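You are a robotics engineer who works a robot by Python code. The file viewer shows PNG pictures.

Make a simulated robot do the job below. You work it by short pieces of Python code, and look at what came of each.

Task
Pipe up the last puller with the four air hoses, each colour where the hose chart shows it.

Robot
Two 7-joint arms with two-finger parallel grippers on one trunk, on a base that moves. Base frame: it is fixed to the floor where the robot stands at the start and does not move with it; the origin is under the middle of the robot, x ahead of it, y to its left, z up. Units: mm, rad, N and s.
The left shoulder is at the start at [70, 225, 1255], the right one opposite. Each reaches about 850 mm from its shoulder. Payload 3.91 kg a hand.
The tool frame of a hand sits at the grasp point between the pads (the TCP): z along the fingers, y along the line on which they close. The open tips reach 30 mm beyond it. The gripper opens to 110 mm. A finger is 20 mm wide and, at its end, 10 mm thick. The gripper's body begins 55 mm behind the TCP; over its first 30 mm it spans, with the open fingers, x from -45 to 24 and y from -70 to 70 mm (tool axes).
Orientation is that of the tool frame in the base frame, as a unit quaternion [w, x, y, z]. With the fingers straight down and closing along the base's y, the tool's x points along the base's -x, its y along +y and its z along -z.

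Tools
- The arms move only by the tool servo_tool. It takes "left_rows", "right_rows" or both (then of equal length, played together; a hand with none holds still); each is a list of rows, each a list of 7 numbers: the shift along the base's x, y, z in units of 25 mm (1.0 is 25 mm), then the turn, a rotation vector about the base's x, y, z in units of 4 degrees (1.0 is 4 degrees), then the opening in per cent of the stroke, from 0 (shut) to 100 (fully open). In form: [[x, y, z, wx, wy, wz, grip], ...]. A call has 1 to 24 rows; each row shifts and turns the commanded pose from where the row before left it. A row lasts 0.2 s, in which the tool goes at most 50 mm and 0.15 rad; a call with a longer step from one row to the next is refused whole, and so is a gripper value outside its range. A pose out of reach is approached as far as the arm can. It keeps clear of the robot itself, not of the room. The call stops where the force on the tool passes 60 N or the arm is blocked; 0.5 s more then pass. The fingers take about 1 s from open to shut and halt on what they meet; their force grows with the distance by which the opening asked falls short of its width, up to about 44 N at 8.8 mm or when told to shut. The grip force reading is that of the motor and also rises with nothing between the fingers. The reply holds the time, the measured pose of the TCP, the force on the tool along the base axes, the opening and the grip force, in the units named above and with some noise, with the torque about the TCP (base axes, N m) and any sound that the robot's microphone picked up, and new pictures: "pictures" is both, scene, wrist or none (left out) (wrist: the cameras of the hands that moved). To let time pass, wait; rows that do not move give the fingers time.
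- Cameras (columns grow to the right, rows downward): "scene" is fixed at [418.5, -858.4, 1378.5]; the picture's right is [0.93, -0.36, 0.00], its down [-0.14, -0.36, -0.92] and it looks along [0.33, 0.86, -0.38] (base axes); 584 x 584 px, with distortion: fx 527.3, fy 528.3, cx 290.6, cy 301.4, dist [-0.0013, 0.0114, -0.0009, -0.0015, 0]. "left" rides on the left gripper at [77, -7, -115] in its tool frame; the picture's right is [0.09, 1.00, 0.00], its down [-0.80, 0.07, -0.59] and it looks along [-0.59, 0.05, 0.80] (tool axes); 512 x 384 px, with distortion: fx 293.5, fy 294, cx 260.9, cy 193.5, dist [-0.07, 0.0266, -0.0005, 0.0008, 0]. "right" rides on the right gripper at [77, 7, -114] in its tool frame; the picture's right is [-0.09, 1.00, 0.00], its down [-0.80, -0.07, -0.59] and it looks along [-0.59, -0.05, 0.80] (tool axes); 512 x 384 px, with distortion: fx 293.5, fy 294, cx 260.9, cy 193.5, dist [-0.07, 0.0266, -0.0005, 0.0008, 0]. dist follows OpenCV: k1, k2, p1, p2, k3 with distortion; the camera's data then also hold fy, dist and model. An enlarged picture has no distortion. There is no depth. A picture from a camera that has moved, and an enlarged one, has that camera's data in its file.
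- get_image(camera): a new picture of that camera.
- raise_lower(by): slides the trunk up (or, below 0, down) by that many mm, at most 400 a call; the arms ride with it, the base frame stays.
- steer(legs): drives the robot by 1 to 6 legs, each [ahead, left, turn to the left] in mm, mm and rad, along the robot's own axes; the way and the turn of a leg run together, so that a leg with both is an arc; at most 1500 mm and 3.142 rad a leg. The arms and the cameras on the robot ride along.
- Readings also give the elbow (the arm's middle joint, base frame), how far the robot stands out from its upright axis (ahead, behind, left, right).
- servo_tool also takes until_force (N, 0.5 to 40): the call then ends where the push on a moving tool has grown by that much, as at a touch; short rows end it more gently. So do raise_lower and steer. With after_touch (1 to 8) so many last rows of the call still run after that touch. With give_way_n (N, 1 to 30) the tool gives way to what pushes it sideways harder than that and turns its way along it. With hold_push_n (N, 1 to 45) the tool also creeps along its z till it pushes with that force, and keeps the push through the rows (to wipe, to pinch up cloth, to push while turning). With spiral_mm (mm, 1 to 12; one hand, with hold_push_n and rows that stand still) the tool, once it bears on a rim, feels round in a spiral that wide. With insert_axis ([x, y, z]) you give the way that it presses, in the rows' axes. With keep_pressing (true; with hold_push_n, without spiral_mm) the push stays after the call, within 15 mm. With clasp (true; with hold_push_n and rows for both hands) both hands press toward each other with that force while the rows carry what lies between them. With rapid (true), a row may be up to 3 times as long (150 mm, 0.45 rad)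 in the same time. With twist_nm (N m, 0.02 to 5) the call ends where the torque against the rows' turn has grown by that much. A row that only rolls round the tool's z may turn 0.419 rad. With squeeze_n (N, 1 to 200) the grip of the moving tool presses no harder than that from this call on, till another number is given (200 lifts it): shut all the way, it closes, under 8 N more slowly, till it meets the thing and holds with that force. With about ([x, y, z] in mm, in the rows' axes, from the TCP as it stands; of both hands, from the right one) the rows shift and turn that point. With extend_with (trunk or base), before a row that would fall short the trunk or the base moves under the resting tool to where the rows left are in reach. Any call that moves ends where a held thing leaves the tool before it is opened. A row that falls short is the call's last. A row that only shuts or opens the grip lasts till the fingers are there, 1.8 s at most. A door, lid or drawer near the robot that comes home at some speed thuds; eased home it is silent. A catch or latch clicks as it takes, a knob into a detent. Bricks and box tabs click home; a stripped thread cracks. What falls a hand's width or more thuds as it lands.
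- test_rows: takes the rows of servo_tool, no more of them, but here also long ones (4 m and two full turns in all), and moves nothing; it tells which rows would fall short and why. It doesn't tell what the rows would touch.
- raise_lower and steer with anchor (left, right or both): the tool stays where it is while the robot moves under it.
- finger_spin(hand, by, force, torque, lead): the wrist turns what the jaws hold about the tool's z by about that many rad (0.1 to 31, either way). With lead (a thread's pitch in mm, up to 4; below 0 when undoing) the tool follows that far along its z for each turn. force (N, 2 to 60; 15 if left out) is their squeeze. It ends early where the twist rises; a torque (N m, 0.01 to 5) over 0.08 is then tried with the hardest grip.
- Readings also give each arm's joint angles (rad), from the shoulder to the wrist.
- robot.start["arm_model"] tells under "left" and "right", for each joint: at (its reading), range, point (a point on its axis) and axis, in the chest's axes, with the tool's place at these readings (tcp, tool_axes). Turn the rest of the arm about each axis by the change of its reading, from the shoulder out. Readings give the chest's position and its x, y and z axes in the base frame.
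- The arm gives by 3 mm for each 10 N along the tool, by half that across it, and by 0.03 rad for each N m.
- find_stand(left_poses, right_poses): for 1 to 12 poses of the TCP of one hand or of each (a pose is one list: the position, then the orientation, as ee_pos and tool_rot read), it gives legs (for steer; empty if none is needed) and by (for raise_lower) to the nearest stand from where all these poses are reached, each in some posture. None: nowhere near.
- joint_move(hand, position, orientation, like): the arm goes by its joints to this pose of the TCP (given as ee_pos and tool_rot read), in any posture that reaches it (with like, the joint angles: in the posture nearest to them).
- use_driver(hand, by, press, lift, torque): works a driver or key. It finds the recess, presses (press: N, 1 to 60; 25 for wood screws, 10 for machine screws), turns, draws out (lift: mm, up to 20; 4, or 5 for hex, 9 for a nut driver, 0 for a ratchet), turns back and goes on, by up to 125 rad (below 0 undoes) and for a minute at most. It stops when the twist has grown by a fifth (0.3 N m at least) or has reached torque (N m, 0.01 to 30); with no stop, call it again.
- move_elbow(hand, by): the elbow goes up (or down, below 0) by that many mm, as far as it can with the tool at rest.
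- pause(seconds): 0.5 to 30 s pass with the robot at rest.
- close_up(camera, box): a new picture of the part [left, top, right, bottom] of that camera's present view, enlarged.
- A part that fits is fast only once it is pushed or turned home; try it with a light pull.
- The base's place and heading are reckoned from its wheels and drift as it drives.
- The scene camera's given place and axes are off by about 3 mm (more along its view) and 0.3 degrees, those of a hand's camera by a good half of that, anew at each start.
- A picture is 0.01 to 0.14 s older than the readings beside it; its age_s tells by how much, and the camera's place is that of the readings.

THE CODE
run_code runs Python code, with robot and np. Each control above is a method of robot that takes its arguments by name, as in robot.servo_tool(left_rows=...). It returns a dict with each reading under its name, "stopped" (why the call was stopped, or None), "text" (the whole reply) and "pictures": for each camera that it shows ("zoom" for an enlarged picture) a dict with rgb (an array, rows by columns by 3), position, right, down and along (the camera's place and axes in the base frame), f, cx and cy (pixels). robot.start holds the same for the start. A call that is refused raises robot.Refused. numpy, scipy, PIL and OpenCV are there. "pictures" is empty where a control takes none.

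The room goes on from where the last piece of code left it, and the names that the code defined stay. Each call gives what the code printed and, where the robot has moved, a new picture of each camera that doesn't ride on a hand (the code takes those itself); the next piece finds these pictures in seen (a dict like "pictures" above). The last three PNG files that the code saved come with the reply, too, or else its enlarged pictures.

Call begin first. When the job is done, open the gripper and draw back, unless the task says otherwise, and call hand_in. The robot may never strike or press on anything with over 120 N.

Request:
begin()

```text
The code runs in /workdir/runs/start0.
t: 0.0
left_ee_pos: [477.8, 185.3, 1190.0]
left_tool_rot: [0.0, 0.001, 1.0, 0.0]
left_ft_force: [-0.6, 0.1, -0.3]
left_moment: [0.01, 0.01, 0.01]
left_opening: 110.2
left_gripper_force: 0.1
left_joint angles: [2.45, 0.571, -2.131, 1.719, -1.463, 0.696, 2.548]
left_elbow: [246.1, 375.4, 1446.9]
right_ee_pos: [391.1, -210.5, 1239.5]
right_tool_rot: [0.001, 0.001, 1.0, 0.0]
right_ft_force: [0.1, 0.5, 0.7]
right_moment: [0.0, 0.04, 0.02]
right_opening: 110.0
right_gripper_force: 0.1
right_joint angles: [-0.227, 2.51, 0.761, 2.019, -1.346, 0.941, 2.625]
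right_elbow: [140.1, -390.8, 1496.7]
trunk travel left (down, up): [-750.0, 190.0]
robot x, y, heading: [-1.3, 1.5, -0.001]
stands out: [529.0, 265.0, 451.0, 469.0]
chest position: [4.1, -0.7, 1254.5]
chest axes: [[1.0, 0.0, -0.0035], [0.0, 1.0, 0.0001], [0.0035, -0.0001, 1.0]]
at 0 s; pictures: scene
```

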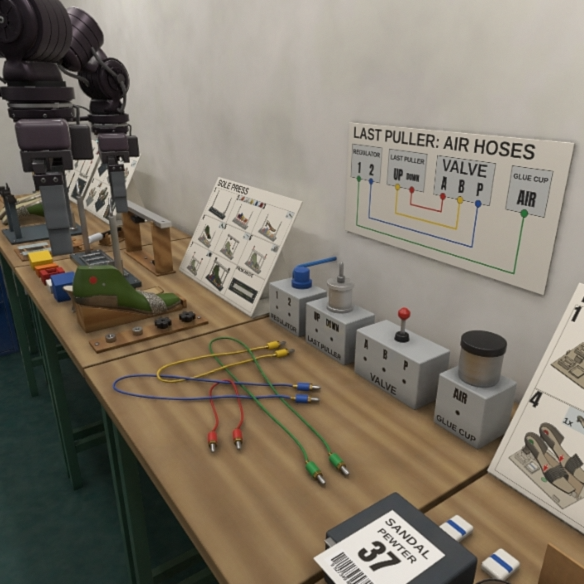

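```python
from PIL import Image
import json
def sv(p,name):
    Image.fromarray(np.asarray(p['rgb']).astype(np.uint8)).save(name)
print(robot.start.keys())
r=robot.close_up(camera='scene',box=[335,110,584,310]); sv(r['pictures']['zoom'],'a.png')
r=robot.close_up(camera='scene',box=[255,230,535,470]); sv(r['pictures']['zoom'],'b.png')
r=robot.close_up(camera='scene',box=[100,310,370,510]); sv(r['pictures']['zoom'],'c.png')
print({k:v for k,v in r['pictures']['zoom'].items() if k!='rgb'}, r['pictures']['zoom']['rgb'].shape)
print(robot.start['arm_model'])
```

```text
dict_keys(['stopped', 'text', 't', 'left_ee_pos', 'left_tool_rot', 'left_ft_force', 'left_moment', 'left_opening', 'left_gripper_force', 'left_joint angles', 'left_elbow', 'right_ee_pos', 'right_tool_rot', 'right_ft_force', 'right_moment', 'right_opening', 'right_gripper_force', 'right_joint angles', 'right_elbow', 'trunk travel left (down, up)', 'robot x, y, heading', 'stands out', 'chest position', 'chest axes', 'pictures', 'arm_model'])
{'position': array([ 418.5, -858.4, 1378.5]), 'right': array([ 0.9322, -0.362 ,  0.    ]), 'down': array([-0.1392, -0.3584, -0.9231]), 'along': array([ 0.3341,  0.8605, -0.3845]), 'f': 1140.8, 'cx': 411.6, 'cy': 57.0, 'age_s': 0.041} (584, 584, 3)
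{'left': {'at': [2.45062, 0.57072, -2.13122, 1.7188, -1.46189, 0.69674, 2.54731], 'range': [[-1.15192, 2.96706], [-0.40143, 2.56563], [-2.56563, 2.56563], [0.03491, 2.51327], [-1.46608, 1.46608], [-2.00713, 2.00713], [-3.00197, 3.00197]], 'point': [[65.6, 155.2, 0.4], [65.6, 225.2, 0.4], [113.7, 273.8, 58.9], [239.8, 373.0, 195.8], [427.7, 158.0, 186.1], [467.9, 184.9, 128.8], [468.2, 184.9, 73.8]], 'axis': [[0.0, -1.0, 0.0001], [-0.7729, 0.0001, 0.6345], [-0.5339, -0.5404, -0.6503], [0.4725, 0.4472, -0.7595], [-0.6315, -0.4294, -0.6456], [-0.5598, 0.8286, -0.0035], [-0.0062, 0.0001, 1.0]], 'slides': [False, False, False, False, False, False, False], 'tcp': [469.1, 184.9, -61.2], 'tool_axes': [[-1.0, 0.0001, -0.0062], [0.0001, 1.0, -0.0001], [0.0062, -0.0001, -1.0]]}, 'right': {'at': [-0.22654, 2.50891, 0.76061, 2.02004, -1.34565, 0.94108, 2.62463], 'range': [[-1.15192, 2.96706], [-0.40143, 2.56563], [-2.56563, 2.56563], [0.03491, 2.51327], [-1.46608, 1.46608], [-2.00713, 2.00713], [-3.00197, 3.00197]], 'point': [[65.6, -154.8, 0.4], [65.6, -224.8, 0.5], [81.7, -278.0, 71.2], [135.0, -391.1, 241.2], [327.6, -181.0, 220.9], [380.6, -211.0, 177.1], [380.9, -211.0, 122.1]], 'axis': [[0.0, -1.0, 0.0001], [-0.9752, 0.0, 0.2212], [0.1784, -0.5912, 0.7866], [-0.5776, 0.5843, 0.5701], [0.5066, -0.291, 0.8115], [0.495, 0.8689, 0.0026], [0.0062, -0.0005, -1.0]], 'slides': [False, False, False, False, False, False, False], 'tcp': [381.7, -211.1, -12.9], 'tool_axes': [[-1.0, 0.0009, -0.0062], [0.0009, 1.0, -0.0005], [0.0062, -0.0005, -1.0]]}}
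at 0 s; pictures: a.png, b.png, c.png
```

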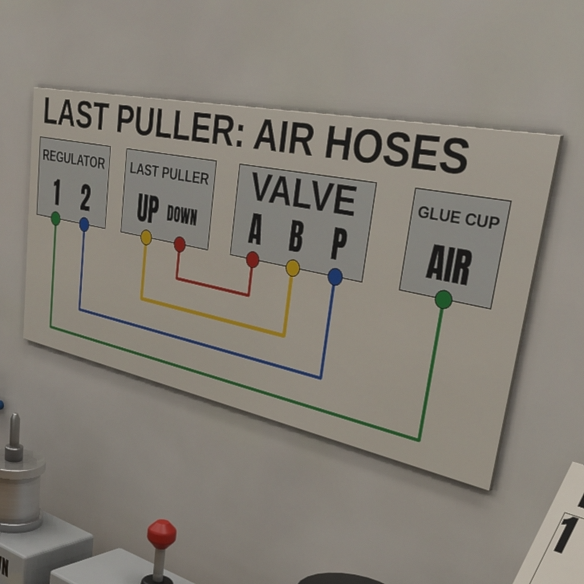

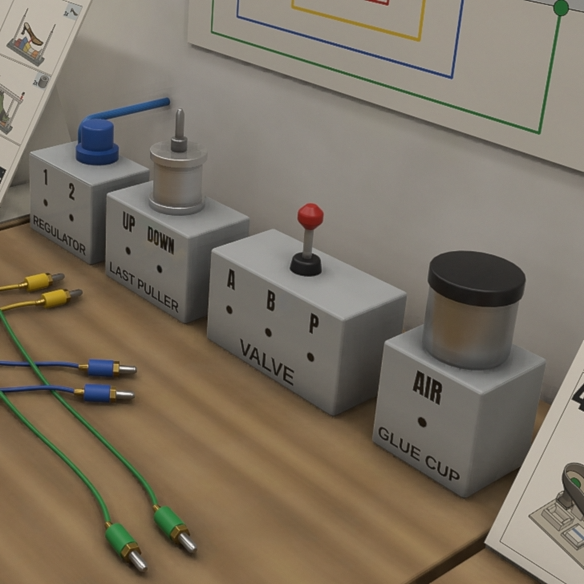

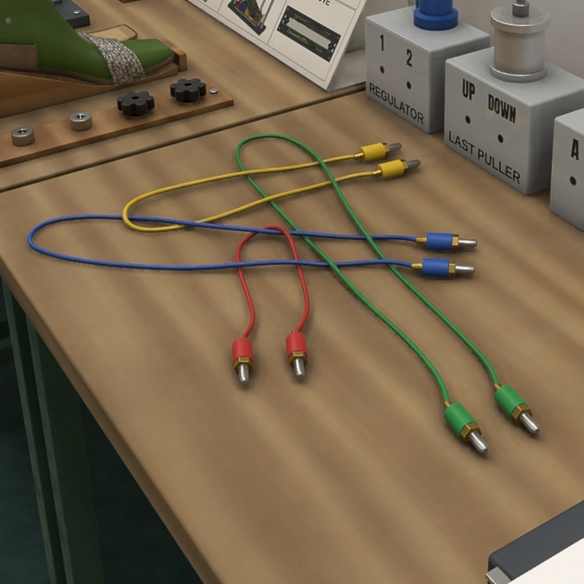

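```python
r=robot.get_image(camera='left'); sv(r['pictures']['left'],'a.png'); print({k:v for k,v in r['pictures']['left'].items() if k!='rgb'})
r=robot.get_image(camera='right'); sv(r['pictures']['right'],'b.png'); print({k:v for k,v in r['pictures']['right'].items() if k!='rgb'})
print(r.keys())
r=robot.get_image(camera='scene'); S0=r['pictures']['scene'];print({k:v for k,v in S0.items() if k!='rgb'})
```

```text
{'position': array([ 400.6,  177.3, 1304.6]), 'right': array([-8.770e-02,  9.961e-01, -8.000e-04]), 'down': array([0.8014, 0.071 , 0.5939]), 'along': array([ 0.5917,  0.0515, -0.8045]), 'f': 293.5, 'cx': 260.9, 'cy': 193.5, 'fy': 294.0, 'dist': array([-0.07  ,  0.0266, -0.0005,  0.0008,  0.    ]), 'model': 'radial', 'age_s': 0.045}
{'position': array([ 312.1, -203.6, 1352.1]), 'right': array([0.0887, 0.996 , 0.0021]), 'down': array([ 0.8011, -0.0725,  0.5942]), 'along': array([ 0.5919, -0.0511, -0.8043]), 'f': 293.5, 'cx': 260.9, 'cy': 193.5, 'fy': 294.0, 'dist': array([-0.07  ,  0.0266, -0.0005,  0.0008,  0.    ]), 'model': 'radial', 'age_s': 0.046}
dict_keys(['stopped', 'text', 'taken', 'pictures'])
{'position': array([ 418.5, -858.4, 1378.5]), 'right': array([ 0.9322, -0.362 ,  0.    ]), 'down': array([-0.1392, -0.3584, -0.9231]), 'along': array([ 0.3341,  0.8605, -0.3845]), 'f': 527.3, 'cx': 290.6, 'cy': 301.4, 'fy': 528.3, 'dist': array([-0.0013,  0.0114, -0.0009, -0.0015,  0.    ]), 'model': 'radial', 'age_s': 0.041}
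at 0 s; pictures: a.png, b.png
```

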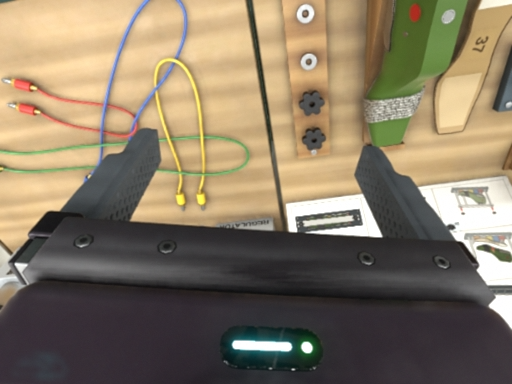

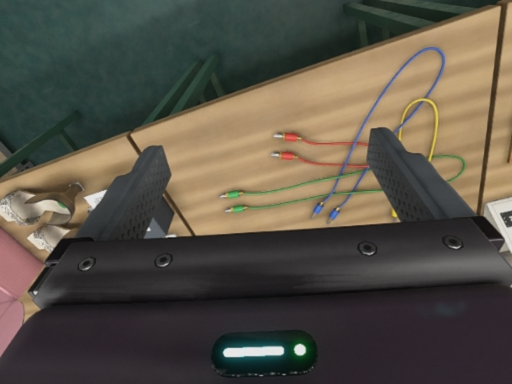

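```python
import cv2
from scipy.spatial.transform import Rotation as Rot
np.set_printoptions(precision=2,suppress=True,linewidth=150)
def Kof(p):
    return np.array([[p['f'],0,p['cx']],[0,p.get('fy',p['f']),p['cy']],[0,0,1.]])
def Rc(p): return np.array([p['right'],p['down'],p['along']],float).T
def ray(p,u,v):
    d=p.get('dist',None)
    d=np.zeros(5) if d is None else np.array(d,float)
    x=cv2.undistortPointsIter(np.array([[[u,v]]],float),Kof(p),d,None,None,(3,50,1e-9))[0,0]
    w=Rc(p)@np.array([x[0],x[1],1.]); return np.array(p['position'],float),w/np.linalg.norm(w)
def proj(p,X):
    X=np.atleast_2d(np.array(X,float)); c=(X-p['position'])@Rc(p)
    d=p.get('dist',None); d=np.zeros(5) if d is None else np.array(d,float)
    return cv2.projectPoints(c,np.zeros(3),np.zeros(3),Kof(p),d)[0][:,0].squeeze()
def tri(obs):
    A=np.zeros((3,3));b=np.zeros(3);rs=[ray(*o) for o in obs]
    for o,d in rs:
        M=np.eye(3)-np.outer(d,d);A+=M;b+=M@o
    X=np.linalg.solve(A,b)
    return X,[round(float(np.linalg.norm(np.cross(X-o,d))),2) for o,d in rs]
def onz(p,u,v,z):
    o,d=ray(p,u,v); return o+d*(z-o[2])/d[2]
def onplane(p,u,v,P,n):
    o,d=ray(p,u,v); return o+d*np.dot(np.array(P)-o,n)/np.dot(d,n)
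def zoom(cam,box,name=None):
    p=robot.close_up(camera=cam,box=[int(b) for b in box])['pictures']['zoom']
    if name: sv(p,name)
    return p
def pic(cam,name=None):
    p=robot.get_image(camera=cam)['pictures'][cam]
    if name: sv(p,name)
    return p
L0=pic('left');R0=pic('right')
ZC=zoom('scene',[100,310,370,510]); ZB=zoom('scene',[255,230,535,470])
for n,a,b in [('g1',(464,421),(235,194)),('g2',(511,402),(239,208)),('r1',(242,350),(292,137)),('r2',(295,344),(289,156)),('b1',(436,268),(318,208)),('b2',(440,241),(334,213))]:
    print(n,tri([(ZC,*a),(R0,*b)]))
for n,a,b in [('y1',(374,152),(201,199)),('y2',(391,169),(181,199)),('r1',(242,350),(22,85)),('r2',(295,344),(26,109))]:
    print(n,tri([(ZC,*a),(L0,*b)]))
```

```text
g1 (array([ 677.51, -290.57,  850.15]), [0.27, 0.27])
g2 (array([ 714.72, -286.84,  852.25]), [0.24, 0.24])
r1 (array([ 553.22, -166.55,  855.7 ]), [0.36, 0.36])
r2 (array([ 592.06, -173.51,  855.81]), [0.83, 0.83])
b1 (array([ 729.59, -113.81,  853.13]), [0.4, 0.4])
b2 (array([747.81, -77.54, 853.57]), [0.21, 0.21])
y1 (array([749.21,  92.49, 859.01]), [1.84, 1.84])
y2 (array([752.89,  53.85, 858.67]), [1.89, 1.89])
r1 (array([ 552.57, -174.93,  862.28]), [1.35, 1.35])
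r2 (array([ 590.45, -182.64,  862.87]), [1.48, 1.48])
at 0 s; pictures: 010_zoom.png, 011_zoom.png
```

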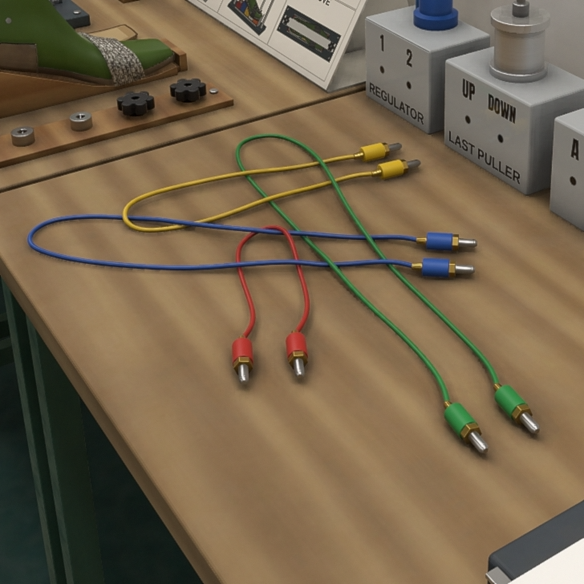

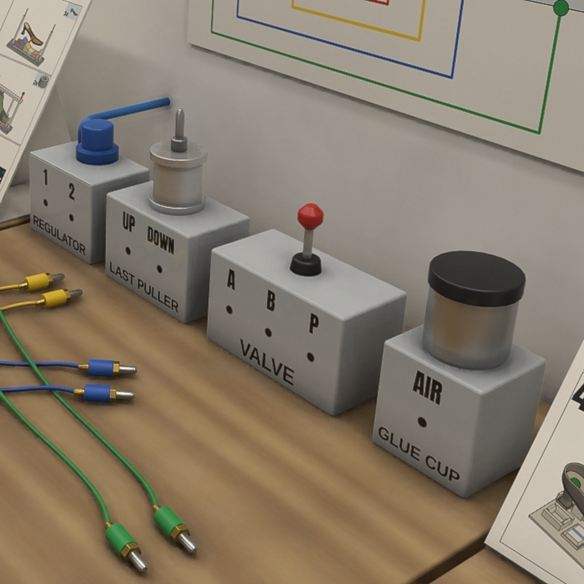

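```python
zt=847
for n,a in [('regL',(31,233)),('regR',(90,264)),('lpL',(107,282)),('lpR',(187,323)),('vL',(208,347)),('vR',(333,415)),('gL',(373,442)),('gR',(464,496)),('gRB',(533,445))]:
    print(n,onz(ZB,*a,zt))
for a in [(0,248),(85,375),(165,497),(215,580)]: print('edge',onz(S0,*a,zt))
for a in [(85,370),(265,316),(430,508),(487,468)]: print('gap',onz(S0,*a,zt))
A=onz(ZB,31,233,zt);B=onz(ZB,464,496,zt);t=(B-A)/np.linalg.norm(B-A);n=np.array([-t[1],t[0],0]);print(t,n,np.degrees(np.arctan2(n[1],n[0])))
for nm,a in [('1',(45,202)),('2',(71,217)),('UP',(128,251)),('DN',(160,268)),('A',(229,310)),('B',(268,332)),('P',(310,357)),('AIR',(422,422))]:
    print(nm,onplane(ZB,*a,A,n))
```

```text
regL [788.14 230.56 847.  ]
regR [821.55 131.71 847.  ]
lpL [822.32  86.   847.  ]
lpR [861.49 -22.3  847.  ]
vL [859.4 -70.2 847. ]
vR [ 905.85 -207.64  847.  ]
gL [ 914.53 -252.07  847.  ]
gR [ 937.77 -334.48  847.  ]
gRB [1032.78 -302.36  847.  ]
edge [ 119.82 1137.52  847.  ]
edge [368.62 127.17 847.  ]
edge [ 463.01 -262.86  847.  ]
edge [ 496.22 -417.37  847.  ]
gap [369.14 147.81 847.  ]
gap [787.95 267.01 847.  ]
gap [ 793.64 -413.78  847.  ]
gap [ 920.08 -377.27  847.  ]
[ 0.26 -0.97  0.  ] [0.97 0.26 0.  ] 14.832182698301425
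1 [795.63 202.3  896.  ]
2 [808.29 154.5  895.49]
UP [833.55  59.08 893.22]
DN [846.4   10.57 894.31]
A [871.44 -83.98 891.06]
B [ 884.13 -131.9   891.1 ]
P [ 896.82 -179.84  889.91]
AIR [ 926.37 -291.4   888.57]
at 0 s; pictures: none, as the robot has not moved
```

```python
st=dict(robot.start)
grip={'left':100.,'right':100.}
def upd(r):
    for k,v in r.items():
        if k!='pictures': st[k]=v
    return r
def q2R(q): return Rot.from_quat([q[1],q[2],q[3],q[0]]).as_matrix()
def R2q(R):
    q=Rot.from_matrix(R).as_quat(); return [float(q[3]),float(q[0]),float(q[1]),float(q[2])]
def pose(h): return np.array(st[h+'_ee_pos'],float),q2R(st[h+'_tool_rot'])
def Rt(yaw,tilt,roll=0):
    R0=np.diag([-1.,1,-1])
    return Rot.from_euler('z',yaw,degrees=True).as_matrix()@Rot.from_euler('x',roll,degrees=True).as_matrix()@Rot.from_euler('y',-tilt,degrees=True).as_matrix()@R0
def mkrows(h,P,R,g,step=30,astep=0.1,frm=None):
    p0,R0=pose(h) if frm is None else frm
    d=np.array(P,float)-p0; w=Rot.from_matrix(R@R0.T).as_rotvec()
    n=int(max(1,np.ceil(np.linalg.norm(d)/step),np.ceil(np.linalg.norm(w)/astep)))
    return [[float(x) for x in [*(d/n/25),*(np.degrees(w)/n/4),g]] for i in range(n)]
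def show(h):
    p,R=pose(h); e=Rot.from_matrix(R@np.diag([-1.,1,-1])).as_euler('ZXY',degrees=True)
    print(h,'p',p,'yaw,roll,tilt',np.array([e[0],e[1],-e[2]]),'F',st[h+'_ft_force'],'open',st[h+'_opening'],'gf',st[h+'_gripper_force'],'stop',st.get('stopped'))
def run(h,rows,**kw):
    for i in range(0,len(rows),24):
        r=upd(robot.servo_tool(**{h+'_rows':rows[i:i+24]},**kw))
        if r['stopped']: print('STOPPED',r['stopped']); break
    return r
def test(h,P,R):
    p0,R0=pose(h)
    d=np.array(P,float)-p0; w=Rot.from_matrix(R@R0.T).as_rotvec()
    n=12
    rows=[[float(x) for x in [*(d/n/25),*(np.degrees(w)/n/4),grip[h]]] for i in range(n)]
    return robot.test_rows(**{h+'_rows':rows})
def move(h,P=None,R=None,g=None,step=30,astep=0.1,q=False,**kw):
    p0,R0=pose(h)
    if g is not None: grip[h]=g
    r=run(h,mkrows(h,p0 if P is None else P,R0 if R is None else R,grip[h],step,astep),**kw)
    if not q: show(h)
    return r
print(test('right',[340,-210,1240],Rt(0,-25))['text'])
r=move('right',[340,-210,1240],Rt(0,-25)); print(r['text'])
p=pic('right','a.png')
```

```text
every row is in reach
right p [ 367.9 -213.1 1237.2] yaw,roll,tilt [ 0.09  0.35 -9.52] F [0.6, -0.7, -0.1] open 110.0 gf 0.1 stop None
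t: 1.7
left_ee_pos: [477.9, 185.3, 1189.6]
left_tool_rot: [0.0, 0.001, 1.0, 0.0]
left_ft_force: [0.6, 0.2, 0.7]
left_moment: [0.0, -0.02, 0.0]
left_opening: 110.2
left_gripper_force: 0.0
left_joint angles: [2.45, 0.569, -2.131, 1.717, -1.463, 0.698, 2.546]
left_elbow: [245.5, 374.0, 1448.1]
right_ee_pos: [367.9, -213.1, 1237.2]
right_tool_rot: [-0.083, -0.001, 0.997, 0.003]
right_ft_force: [0.6, -0.7, -0.1]
right_moment: [0.01, 0.0, 0.03]
right_opening: 110.0
right_gripper_force: 0.1
right_joint angles: [-0.267, 2.553, 0.752, 1.977, -1.454, 1.077, 2.512]
right_elbow: [153.3, -381.9, 1496.9]
right hand out of reach, approached as far as the arm can: row 3 (row 3: joint 2, 5 at its end (1 is at the shoulder); short by 10.0 mm and 0.087 rad)
right joints allow a turn about the tool's z of: [0.349, -5.411]
trunk travel left (down, up): [-750.0, 190.0]
robot x, y, heading: [-1.3, 1.5, -0.001]
stands out: [530.0, 265.0, 451.0, 458.0]
chest position: [4.1, -0.6, 1254.0]
chest axes: [[1.0, 0.0, -0.0035], [0.0, 1.0, 0.0001], [0.0035, -0.0001, 1.0]]
at 2 s; pictures: scene, a.png
```

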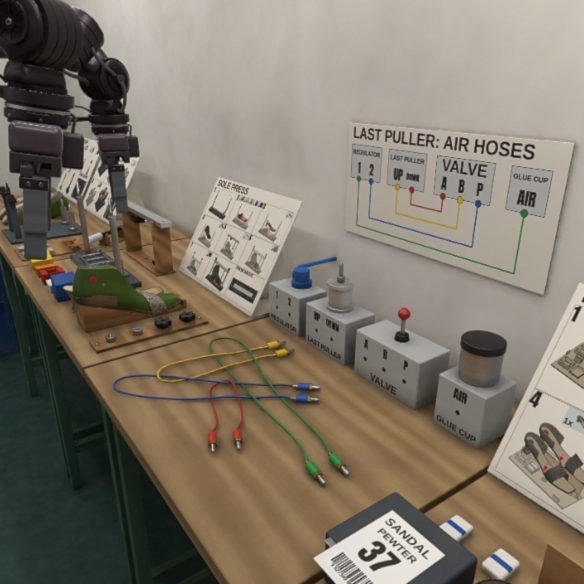

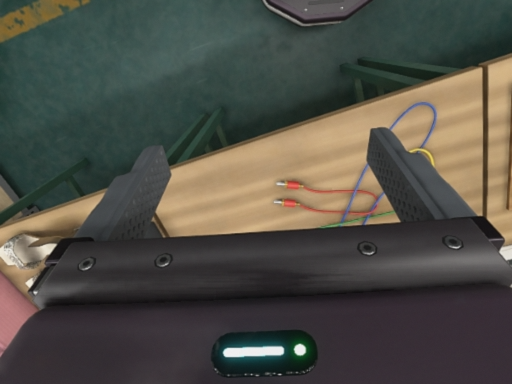

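```python
yaw0=14.83
U=np.array([np.cos(np.radians(yaw0)),np.sin(np.radians(yaw0)),0]);V=np.array([-U[1],U[0],0]);Z=np.array([0,0,1.])
def uv(X): X=np.array(X); return np.array([X@U,X@V,X[2]])
def xy(u,v,z): return u*U+v*V+z*Z
for z in (0,150,300):
    print(z,[onz(p,*a,z) for a in [(264,3),(302,25),(342,22),(371,0)]])
for a in [(217,112),(345,68),(82,160)]: print('leg',uv(onz(p,*a,0)))
for a in [(165,168),(485,65),(0,225)]: print('edge',uv(onz(p,*a,847)))
zoom('right',[150,0,450,170],'a.png')
AM=robot.start['arm_model']
def fk(h,q,full=False):
    m=AM[h]; R=np.eye(3); t=np.zeros(3); pts=[]
    for i in range(7):
        a=np.array(m['axis'][i]);a/=np.linalg.norm(a);c=np.array(m['point'][i])
        pts.append(R@c+t)
        Ri=Rot.from_rotvec(a*(q[i]-m['at'][i])).as_matrix()
        t=t+R@(c-Ri@c);R=R@Ri
    P=R@np.array(m['tcp'])+t; T=R@np.array(m['tool_axes']).T
    return (P,T,pts) if full else (P,T)
print(fk('right',st['right_joint angles'])[0]+st['chest position'])
for h in ['left','right']:
    print(h,[x for x in fk(h,[0,0,0,0,0,0,0],True)])
ps=[list(xy(790,v,915))+R2q(Rt(yaw0,30)) for v in (-8,-206)]
ps2=[list(xy(790,v,915))+R2q(Rt(yaw0,30)) for v in (-304,-519)]
print(robot.find_stand(left_poses=ps,right_poses=ps2)['text'])
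```

```text
0 [array([ 155.36, -192.67,    0.  ]), array([246.93, -44.37,   0.  ]), array([248.88, 118.82,   0.  ]), array([179.39, 232.55,   0.  ])]
150 [array([ 172.46, -194.13,  150.  ]), array([253.93, -62.17, 150.  ]), array([255.68,  83.03, 150.  ]), array([193.84, 184.23, 150.  ])]
300 [array([ 189.56, -195.59,  300.  ]), array([260.94, -79.97, 300.  ]), array([262.47,  47.24, 300.  ]), array([208.29, 135.9 , 300.  ])]
leg [ 434.75 -574.27    0.  ]
leg [447.71  22.02   0.  ]
leg [  413.44 -1317.23    -0.  ]
edge [ 380.31 -525.94  847.  ]
edge [393.83  56.13 847.  ]
edge [ 373.06 -940.36  847.  ]
[ 364.07 -212.59 1239.27]
left [array([  68.69,  225.25, -849.54]), array([[-1., -0.,  0.],
       [-0.,  1.,  0.],
       [-0.,  0., -1.]]), [array([ 65.6, 155.2,   0.4]), array([ 65.6 , 225.2 ,   0.39]), array([ 65.87, 225.17, -89.6 ]), array([  86.62,  225.21, -299.49]), array([  67.58,  225.22, -584.55]), array([  67.91,  225.24, -659.54]), array([  68.14,  225.22, -714.54])]]
right [array([  68.54, -225.02, -849.58]), array([[-1.,  0.,  0.],
       [ 0.,  1., -0.],
       [-0., -0., -1.]]), [array([  65.6, -154.8,    0.4]), array([  65.58, -224.8 ,    0.5 ]), array([  65.95, -224.77,  -89.43]), array([  86.59, -224.86, -299.45]), array([  67.62, -224.87, -584.56]), array([  67.84, -224.94, -659.58]), array([  68.09, -224.96, -714.58])]]
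legs: [[225.0, -150.0, 0.0]]
by: -100.0
at 2 s; pictures: scene, a.png
```

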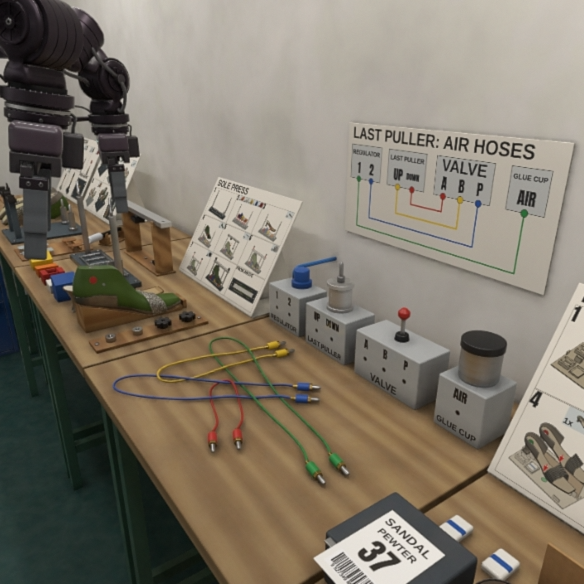

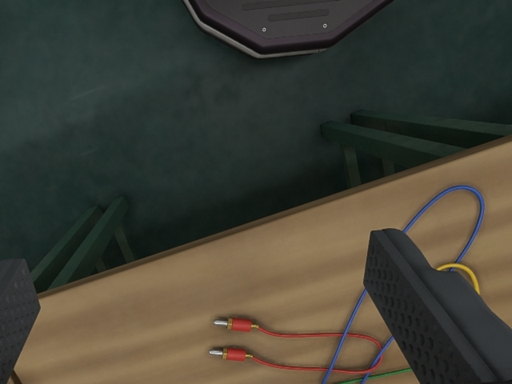

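```python
r=upd(robot.steer(legs=[[0,0,float(np.radians(yaw0))],[0,-270,0],[125,0,0]])); print(r['text'])
```

```text
t: 6.1
left_ee_pos: [596.0, 87.4, 1188.4]
left_tool_rot: [-0.003, -0.136, 0.991, -0.001]
left_ft_force: [0.6, 0.0, 0.2]
left_moment: [-0.01, 0.0, -0.04]
left_opening: 110.2
left_gripper_force: 0.1
left_joint angles: [2.449, 0.569, -2.133, 1.716, -1.463, 0.698, 2.545]
left_elbow: [318.0, 205.8, 1448.9]
right_ee_pos: [596.7, -324.3, 1236.3]
right_tool_rot: [-0.085, -0.135, 0.987, -0.008]
right_ft_force: [0.1, 0.1, -0.6]
right_moment: [0.01, 0.01, 0.04]
right_opening: 110.0
right_gripper_force: 0.1
right_joint angles: [-0.269, 2.555, 0.75, 1.976, -1.454, 1.08, 2.506]
right_elbow: [432.5, -545.3, 1498.1]
trunk travel left (down, up): [-749.0, 191.0]
robot x, y, heading: [182.1, -221.4, 0.275]
stands out: [532.0, 265.0, 451.0, 458.0]
chest position: [190.5, -218.2, 1254.4]
chest axes: [[0.9632, 0.2688, -0.0049], [-0.2688, 0.9632, 0.0001], [0.0047, 0.0013, 1.0]]
at 6 s; pictures: scene
```

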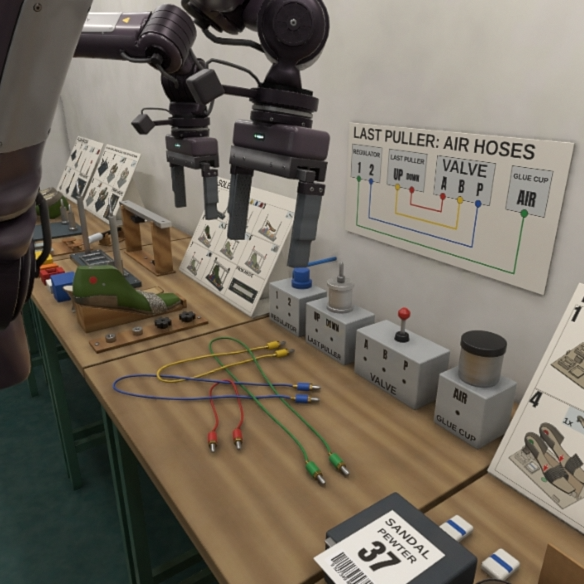

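```python
from scipy.optimize import least_squares
def chest(): return np.array(st['chest position']),np.array(st['chest axes']).T
def fkw(h,q,full=False):
    c,C=chest(); o=fk(h,q,True)
    return (c+C@o[0],C@o[1],[c+C@x for x in o[2]])
LIM=np.array(AM['left']['range'])
def ik(h,P,R,q0,w=0.0,qn=None,dz=0):
    qn=q0 if qn is None else qn
    def f(q):
        p,T,_=fkw(h,q)
        return np.r_[(p+dz*Z-P)/10,Rot.from_matrix(T@R.T).as_rotvec()*20,w*(q-qn)]
    s=least_squares(f,np.clip(q0,LIM[:,0]+.011,LIM[:,1]-.011),bounds=(LIM[:,0]+.01,LIM[:,1]-.01))
    return s.x,np.linalg.norm(s.fun[:6])
rng=np.random.default_rng(0)
def sols(h,P,R,n=25):
    out=[]
    for i in range(n):
        q,e=ik(h,P,R,rng.uniform(LIM[:,0],LIM[:,1]))
        if e<.05:
            m=np.min(np.minimum(q-LIM[:,0],LIM[:,1]-q)); out.append((m,q,uv(fkw(h,q)[2][3])))
    out.sort(key=lambda x:-x[0]); return out
for h,P,R in [('left',xy(780,-100,915),Rt(yaw0,30)),('right',xy(780,-420,915),Rt(yaw0,30)),('left',xy(500,-300,880),Rt(yaw0-115,30)),('right',xy(590,-455,880),Rt(yaw0-85,30))]:
    print(h,uv(P))
    for s in sols(h,P,R)[:7]: print('  ',round(s[0],2),s[1],s[2])
```

```text
left [ 780. -100.  915.]
   0.61 [ 1.57  0.49 -1.93  1.32 -0.86 -0.3   2.37] [ 462.63   94.72 1246.55]
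   0.51 [ 0.69  0.3  -0.46  1.3  -0.96 -1.15  1.33] [ 387.41   48.06 1042.17]
   0.46 [ 0.73  0.33 -0.53  1.29 -1.   -1.1   1.43] [ 393.9    57.45 1052.33]
   0.46 [ 1.27  0.54 -1.44  1.29 -1.01 -0.55  2.09] [ 444.9   107.26 1176.96]
   0.44 [ 1.68  0.44 -2.12  1.34 -0.78 -0.21  2.48] [ 467.78   82.01 1273.04]
   0.42 [ 0.8   0.38 -0.64  1.27 -1.05 -1.02  1.55] [ 402.55   69.7  1067.68]
   0.39 [ 0.93  0.46 -0.87  1.27 -1.08 -0.87  1.74] [ 417.24   88.49 1098.84]
right [ 780. -420.  915.]
   0.5 [ 1.38  0.58 -1.62  1.33 -0.96 -0.46  2.2 ] [ 455.13 -628.74 1203.3 ]
   0.48 [ 0.67  0.33 -0.44  1.32 -0.99 -1.14  1.37] [ 390.47 -570.25 1041.42]
   0.47 [ 1.3   0.59 -1.49  1.32 -1.   -0.52  2.14] [ 450.31 -630.1  1186.02]
   0.44 [ 0.71  0.36 -0.5   1.32 -1.03 -1.1   1.45] [ 396.07 -578.58 1050.32]
   0.43 [ 1.19  0.58 -1.32  1.31 -1.03 -0.61  2.04] [ 443.14 -629.31 1162.27]
   0.41 [ 1.13  0.57 -1.22  1.31 -1.05 -0.66  1.99] [ 438.94 -627.58 1149.33]
   0.41 [ 1.11  0.57 -1.18  1.31 -1.06 -0.68  1.97] [ 436.99 -626.51 1143.57]
left [ 500. -300.  880.]
   0.59 [ 1.51  0.39 -1.98  1.75 -0.75  0.2   0.9 ] [ 472.54   68.55 1229.66]
   0.46 [ 1.61  0.35 -2.11  1.76 -0.62  0.25  0.98] [ 477.47   57.24 1255.73]
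   0.45 [ 1.27  0.45 -1.66  1.71 -1.02  0.07  0.75] [ 455.02   81.39 1168.56]
   0.43 [ 1.25  0.45 -1.64  1.7  -1.03  0.06  0.74] [ 453.43   81.62 1164.09]
   0.36 [ 1.18  0.45 -1.55  1.69 -1.1   0.02  0.71] [ 447.1    81.64 1147.49]
   0.36 [ 1.17  0.45 -1.54  1.69 -1.11  0.02  0.7 ] [ 446.57   81.59 1146.18]
   0.04 [-0.04 -0.37 -0.38  1.77  0.48 -1.94 -2.08] [ 199.29 -147.45  976.37]
right [ 590. -455.  880.]
   0.12 [ 1.75  0.2  -2.33  1.59 -1.35  0.01 -1.87] [ 492.18 -523.96 1293.63]
   0.02 [ 1.67  0.26 -2.21  1.57 -1.45 -0.08 -1.91] [ 491.45 -540.9  1272.15]
   0.02 [ 1.67  0.26 -2.21  1.57 -1.45 -0.08 -1.91] [ 491.42 -541.1  1271.86]
   0.02 [ 1.67  0.26 -2.21  1.57 -1.45 -0.08 -1.91] [ 491.41 -541.27 1271.62]
at 6 s; pictures: none, as the robot has not moved
```

```python
P=xy(610,-190,1060);R=Rt(yaw0,5)
print(test('left',P,R)['text'])
r=move('left',P,R); print(r['text'])
L1=pic('left','a.png')
```

```text
every row is in reach
left p [ 635.   -32.3 1061.5] yaw,roll,tilt [14.97  0.12  5.22] F [0.1, -1.0, 0.9] open 110.2 gf 0.0 stop None
t: 8.5
left_ee_pos: [635.0, -32.3, 1061.5]
left_tool_rot: [0.045, -0.13, 0.99, 0.007]
left_ft_force: [0.1, -1.0, 0.9]
left_moment: [-0.03, 0.01, -0.01]
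left_opening: 110.2
left_gripper_force: 0.0
left_joint angles: [2.159, 0.325, -2.068, 1.773, -1.157, 0.391, 2.972]
left_elbow: [407.9, 158.7, 1405.5]
right_ee_pos: [596.3, -326.4, 1235.5]
right_tool_rot: [-0.085, -0.135, 0.987, -0.007]
right_ft_force: [-0.5, 0.2, -0.3]
right_moment: [0.01, 0.02, 0.01]
right_opening: 110.0
right_gripper_force: 0.1
right_joint angles: [-0.269, 2.553, 0.752, 1.977, -1.454, 1.079, 2.51]
right_elbow: [433.1, -545.0, 1498.8]
left joints allow a turn about the tool's z of: [6.283, 0.0]
trunk travel left (down, up): [-749.0, 191.0]
robot x, y, heading: [182.2, -221.4, 0.275]
stands out: [524.0, 265.0, 373.0, 459.0]
chest position: [188.0, -219.0, 1255.0]
chest axes: [[0.9632, 0.2688, -0.0037], [-0.2688, 0.9632, 0.0006], [0.0037, 0.0004, 1.0]]
at 9 s; pictures: scene, a.png
```

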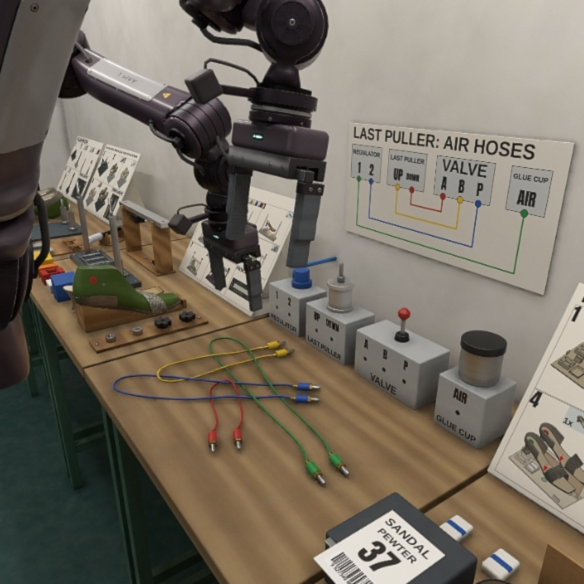

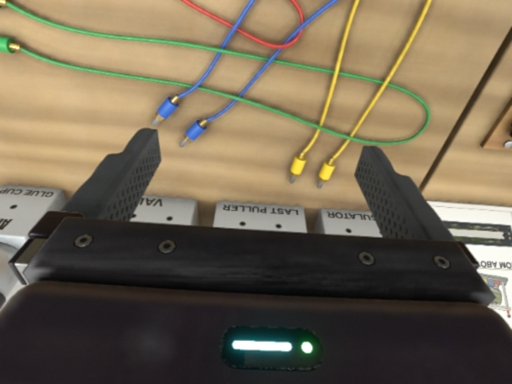

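```python
r=upd(robot.move_elbow(hand='left',by=-150)); print(st['left_joint angles'],st['left_elbow'])
move('left',xy(530,-190,1040),Rt(yaw0,0)); print(st['left_joint angles'])
L2=pic('left','a.png')
zoom('left',[160,0,440,210],'b.png')
zoom('scene',[145,330,275,420],'c.png')
```

```text
[1.906, 0.398, -1.759, 1.716, -1.445, 0.206, 2.869] [425.1, 180.8, 1344.8]
left p [ 564.3  -45.9 1039.2] yaw,roll,tilt [14.59 -0.1  -0.13] F [-0.3, 0.0, -0.1] open 110.2 gf 0.0 stop None
[1.859, 0.475, -1.717, 1.946, -1.461, 0.23, 3.019]
at 11 s; pictures: scene, a.png, b.png, c.png
```

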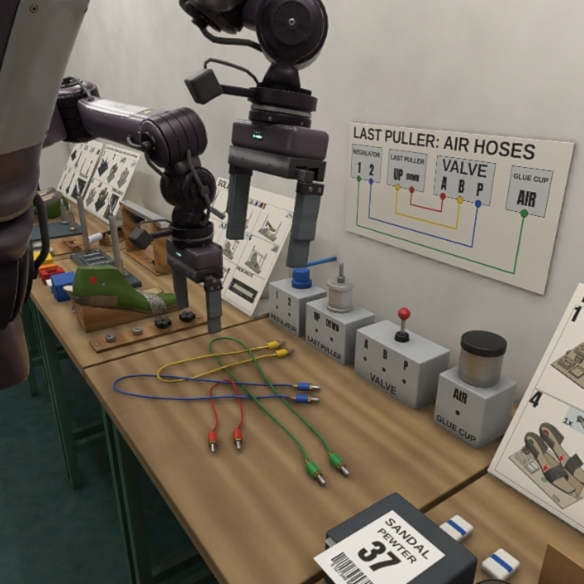

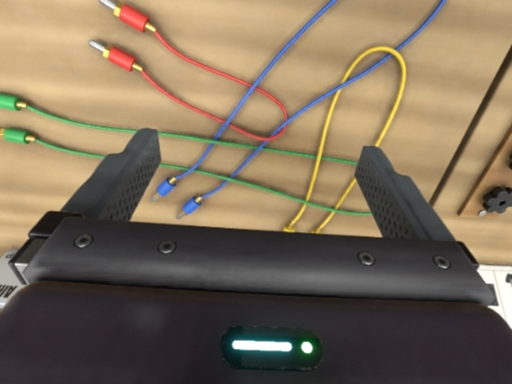

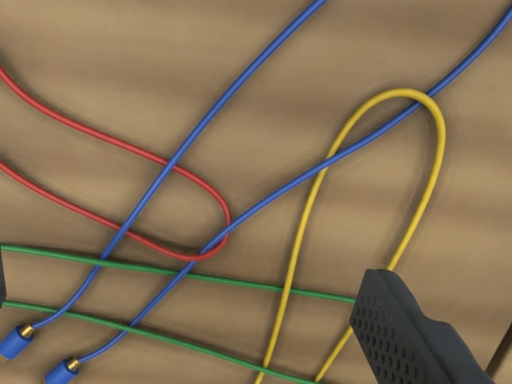

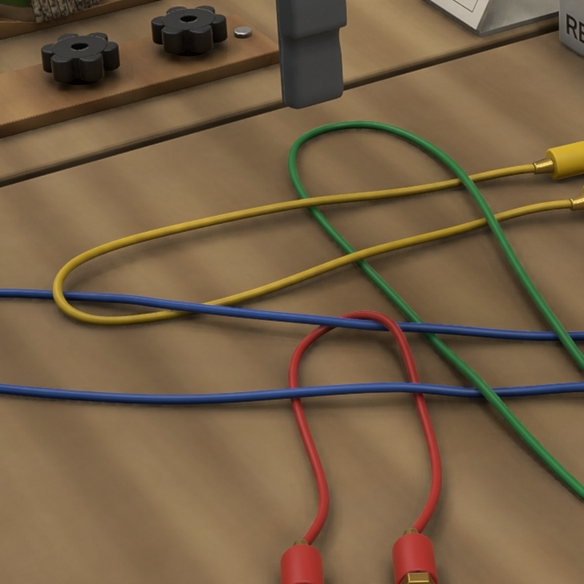

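```python
ports0={'1':(795.63,202.3,896),'2':(808.29,154.5,895.5),'UP':(833.55,59.08,893.2),'DN':(846.4,10.57,894.3),'A':(871.44,-83.98,891),'B':(884.13,-131.9,891.1),'P':(896.82,-179.84,889.9),'AIR':(926.37,-291.4,888.6)}
move('left',xy(690,-180,990),Rt(yaw0,35)); print(st['left_joint angles'],uv(st['left_elbow']))
L3=pic('left','a.png')
for k,X in ports0.items(): print(k,proj(L3,X))
zoom('left',[160,70,360,220],'b.png')
```

```text
left p [710.1   2.4 991.8] yaw,roll,tilt [15.04  0.33 34.9 ] F [0.8, 0.3, 1.0] open 110.2 gf 0.0 stop None
[1.812, 0.443, -1.963, 1.792, -1.089, -0.447, 2.868] [ 457.58   83.36 1312.3 ]
1 [415.26 152.58]
2 [370.72 148.27]
UP [277.14 138.52]
DN [227.8  135.67]
A [131.32 125.87]
B [ 82.52 122.66]
P [ 34.21 118.35]
AIR [-83.8  108.16]
at 13 s; pictures: scene, a.png, b.png
```

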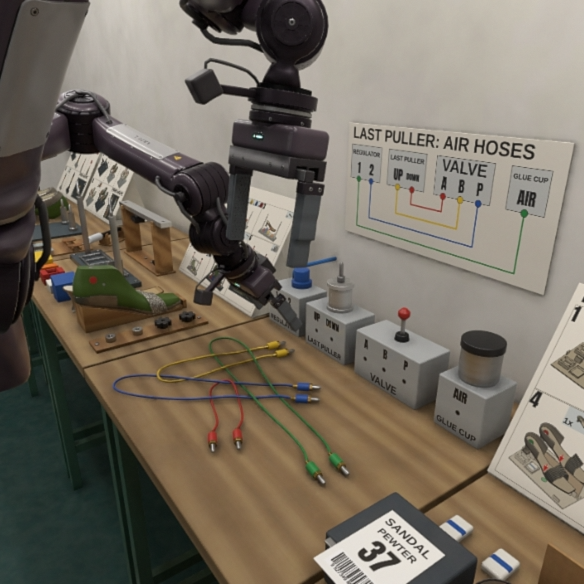

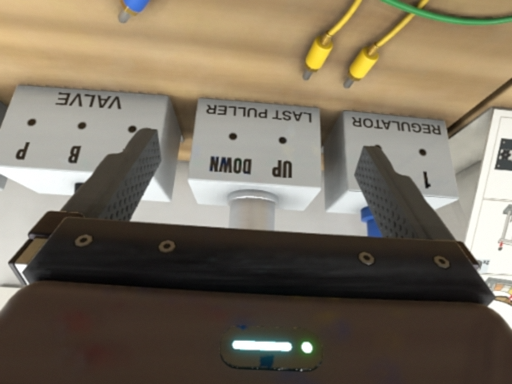

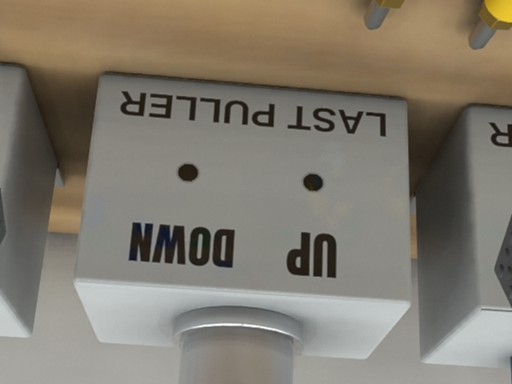

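```python
from scipy import ndimage as ndi
def zoomat(cam,p,X,w=86,name=None):
    c=proj(p,X); H,W=p['rgb'].shape[:2]; h=int(round(w*H/W))
    l=int(np.clip(c[0]-w/2,0,W-w));t=int(np.clip(c[1]-h/2,0,H-h))
    return zoom(cam,[l,t,l+w,t+h],name)
def hole(z,X,dia=8.):
    g=cv2.GaussianBlur(z['rgb'].astype(np.float32).mean(2),(0,0),1.0)
    c=proj(z,X); s=z['f']/((np.array(X)-z['position'])@z['along']); r=int(14*s)
    x0,y0=int(c[0]),int(c[1]); sub=g[max(0,y0-r):y0+r,max(0,x0-r):x0+r]
    if sub.size==0: return None
    bg=np.median(sub); lo=np.percentile(sub,1.5); m=g<(bg+lo)/2
    lab,n=ndi.label(m); best=None
    for i in range(1,n+1):
        mm=ndi.binary_fill_holes(lab==i) if (lab==i).sum()>30 else None
        if mm is None: continue
        ys,xs=np.nonzero(mm); a=len(xs)/s/s
        if not 12<a<80: continue
        ev=np.linalg.eigvalsh(np.cov(xs,ys)); fill=len(xs)/(4*np.pi*np.sqrt(ev[0]*ev[1]))
        d=np.hypot(xs.mean()-c[0],ys.mean()-c[1])/s
        if fill>.95 and ev[1]/ev[0]<5 and d<13 and (best is None or d<best[0]): best=(d,xs.mean(),ys.mean(),4*np.sqrt(ev)/s)
    return best
obs={k:[] for k in ports0}
def survey(cam='left',ports=None):
    p=pic(cam)
    for k,X in (ports or ports0).items():
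        c=proj(p,X)
        if 15<c[0]<497 and 15<c[1]<215:
            z=zoomat(cam,p,X); b=hole(z,X)
            if b: obs[k].append((z,b[1],b[2])); print(k,np.round(b[0],1),b[3],end='; ')
    print(); return p
survey()
for (u,v,z,t) in [(700,-40,970,38),(720,-120,940,42),(690,-290,960,40),(640,-380,980,38)]:
    move('left',xy(u,v,z),Rt(yaw0-(10 if v<-250 else 0),t)); print(st['left_joint angles']); p=survey()
sv(p,'a.png')
for k in obs:
    if len(obs[k])>1:
        X,e=tri(obs[k]); print(k,uv(X),e)
Image.fromarray(p['rgb']).save('a.png')
```

```text
1 8.0 [6.57 8.4 ]; UP 5.7 [7.08 8.21]; DN 5.2 [7.2  8.26]; A 3.3 [7.05 8.67]; B 3.0 [6.94 8.91]; P 4.7 [6.8  9.24]; 
left p [685.7 141.3 969.9] yaw,roll,tilt [14.63 -0.19 38.09] F [-0.4, 0.2, -0.2] open 110.2 gf 0.1 stop None
[1.827, 0.874, -2.114, 1.892, -0.782, -0.487, 2.443]
1 7.5 [7.32 8.16]; 2 6.5 [7.38 8.19]; DN 3.6 [7.17 8.77]; 
left p [729.   68.4 938.6] yaw,roll,tilt [15.05 -0.25 42.07] F [0.0, -0.8, -0.7] open 110.2 gf 0.0 stop None
[1.705, 0.59, -2.105, 1.749, -0.731, -0.62, 2.583]
1 8.4 [3.59 7.1 ]; 2 6.6 [7.49 8.19]; UP 5.0 [7.7  8.26]; A 3.8 [7.48 8.94]; 
left p [ 738.1 -101.5  960.3] yaw,roll,tilt [ 4.97  0.25 40.4 ] F [0.3, -1.1, -0.4] open 110.2 gf 0.1 stop None
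[1.665, 0.199, -1.934, 1.63, -0.97, -0.593, 2.742]
UP 5.9 [7.41 8.76]; A 4.6 [7.54 8.2 ]; B 4.2 [7.43 8.18]; P 5.1 [7.21 8.26]; AIR 6.8 [6.79 8.37]; 
left p [ 718.9 -203.2  980.1] yaw,roll,tilt [ 4.68 -0.15 37.84] F [-0.2, 0.2, 0.8] open 110.2 gf 0.1 stop None
[1.595, -0.058, -1.752, 1.485, -1.225, -0.607, 2.875]
UP 8.2 [7.22 9.29]; DN 7.6 [7.34 8.96]; B 4.3 [7.48 8.36]; P 4.5 [7.52 8.24]; AIR 5.2 [7.1  8.28]; 
1 [819.7   -0.49 895.  ] [0.35, 0.46, 0.73]
2 [820.26 -51.04 895.18] [0.09, 0.09]
UP [ 818.47 -151.31  895.79] [0.3, 0.04, 0.75, 0.6]
DN [ 817.88 -201.04  895.99] [0.31, 0.04, 0.35]
A [ 818.11 -301.47  896.12] [0.04, 0.16, 0.18]
B [ 816.51 -350.91  896.72] [0.2, 0.3, 0.48]
P [ 816.17 -400.68  896.85] [0.26, 0.36, 0.51]
AIR [ 817.42 -516.24  896.28] [0.54, 0.54]
at 19 s; pictures: scene, a.png
```

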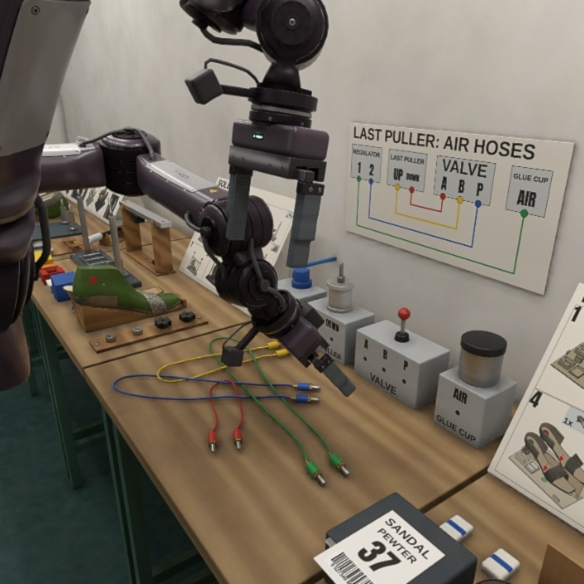

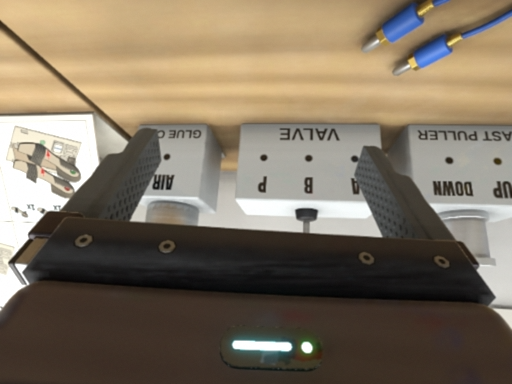

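```python
ports={k:tri(obs[k])[0] for k in obs}
move('left',xy(620,-340,990),Rt(yaw0-40,30))
P=xy(600,-440,950);R=Rt(yaw0-85,30)
print(test('left',P,R)['text'])
move('left',P,R); print(st['left_joint angles'])
L4=pic('left','a.png')
S=pic('scene'); sobs={}
for k,X in ports0.items():
    z=zoomat('scene',S,X,w=96); b=hole(z,X); print(k,b)
    if b: sobs[k]=(z,b[1],b[2])
zoomat('scene',S,xy(600,-460,855),w=96,name='b.png')
```

```text
left p [ 687.6 -173.8  989.2] yaw,roll,tilt [-24.99   0.01  30.03] F [-0.5, 0.5, -0.2] open 110.2 gf 0.0 stop None
every row is in reach
left p [ 692.2 -269.7  950. ] yaw,roll,tilt [-70.36   0.03  29.61] F [0.2, -0.1, 0.3] open 110.2 gf 0.1 stop None
[1.621, 0.007, -1.883, 1.374, -0.752, 0.155, 1.515]
1 None
2 None
UP None
DN None
A (np.float64(0.4357542998599685), np.float64(298.0939393939394), np.float64(295.6090909090909), array([5.07, 8.21]))
B (np.float64(0.3858020274441523), np.float64(296.2926829268293), np.float64(295.38753387533876), array([5.2 , 8.29]))
P (np.float64(0.30051631044761873), np.float64(297.29397590361447), np.float64(293.99036144578315), array([5.34, 8.41]))
AIR (np.float64(0.07798546263419331), np.float64(294.6928571428571), np.float64(295.58214285714286), array([5.78, 8.66]))
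at 23 s; pictures: scene, a.png, b.png
```

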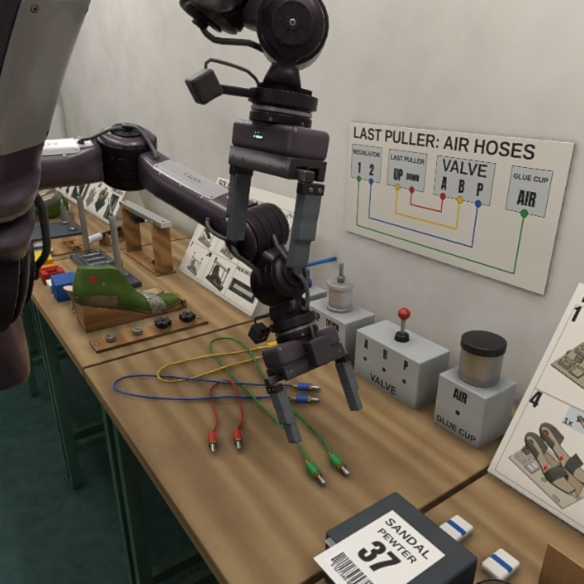

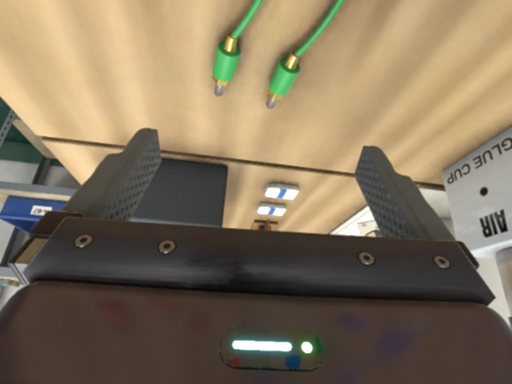

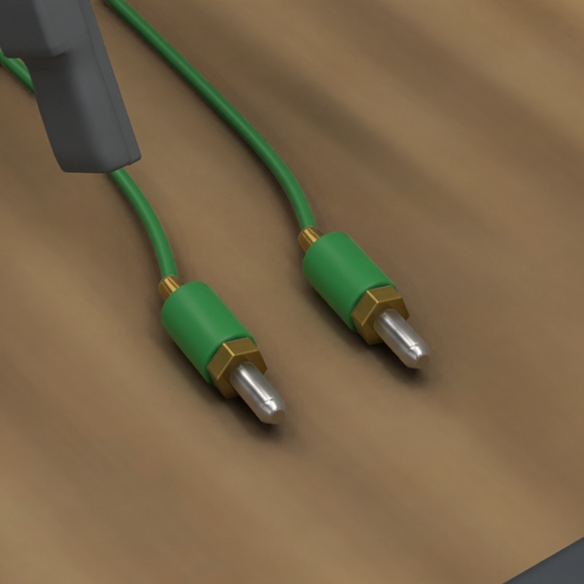

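```python
SG=zoomat('scene',S,xy(600,-460,855),w=96,name='b.png')
LG=zoom('left',[195,20,323,116],'a.png')
for k in sobs:
    o,d=ray(*sobs[k]); X=ports[k]; e=(o+d*((X-o)@d))-X; print(k,uv(e))
```

```text
A [ 1.47 -4.25 -3.6 ]
B [ 1.9  -5.43 -4.  ]
P [ 1.53 -5.72 -4.25]
AIR [-0.35 -5.1  -4.81]
at 23 s; pictures: b.png, a.png
```

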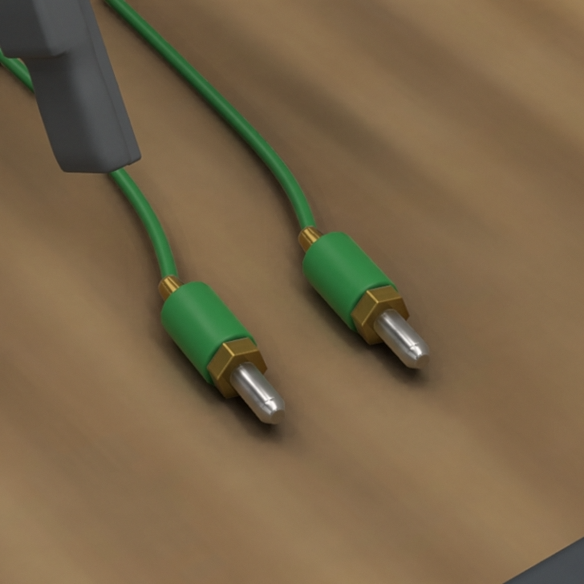

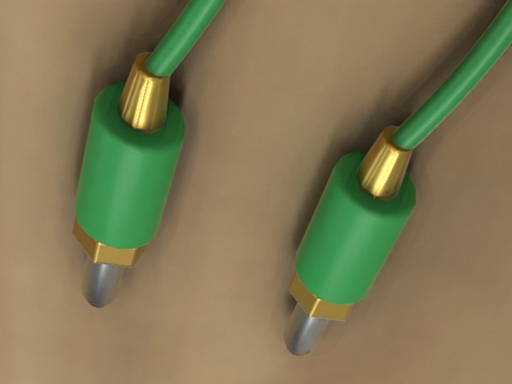

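```python
move('left',xy(600,-470,930),Rt(yaw0-85,0)); print(st['left_joint angles'])
L5=pic('left','b.png')
LG2=zoomat('left',L5,xy(600,-462,858),w=160,name='a.png')
```

```text
left p [ 697.2 -289.7  939.3] yaw,roll,tilt [-70.6    0.04  11.78] F [0.4, -0.2, 0.2] open 110.2 gf 0.0 stop None
[1.681, -0.356, -1.977, 0.99, -1.028, 0.342, 1.517]
at 25 s; pictures: scene, b.png, a.png
```

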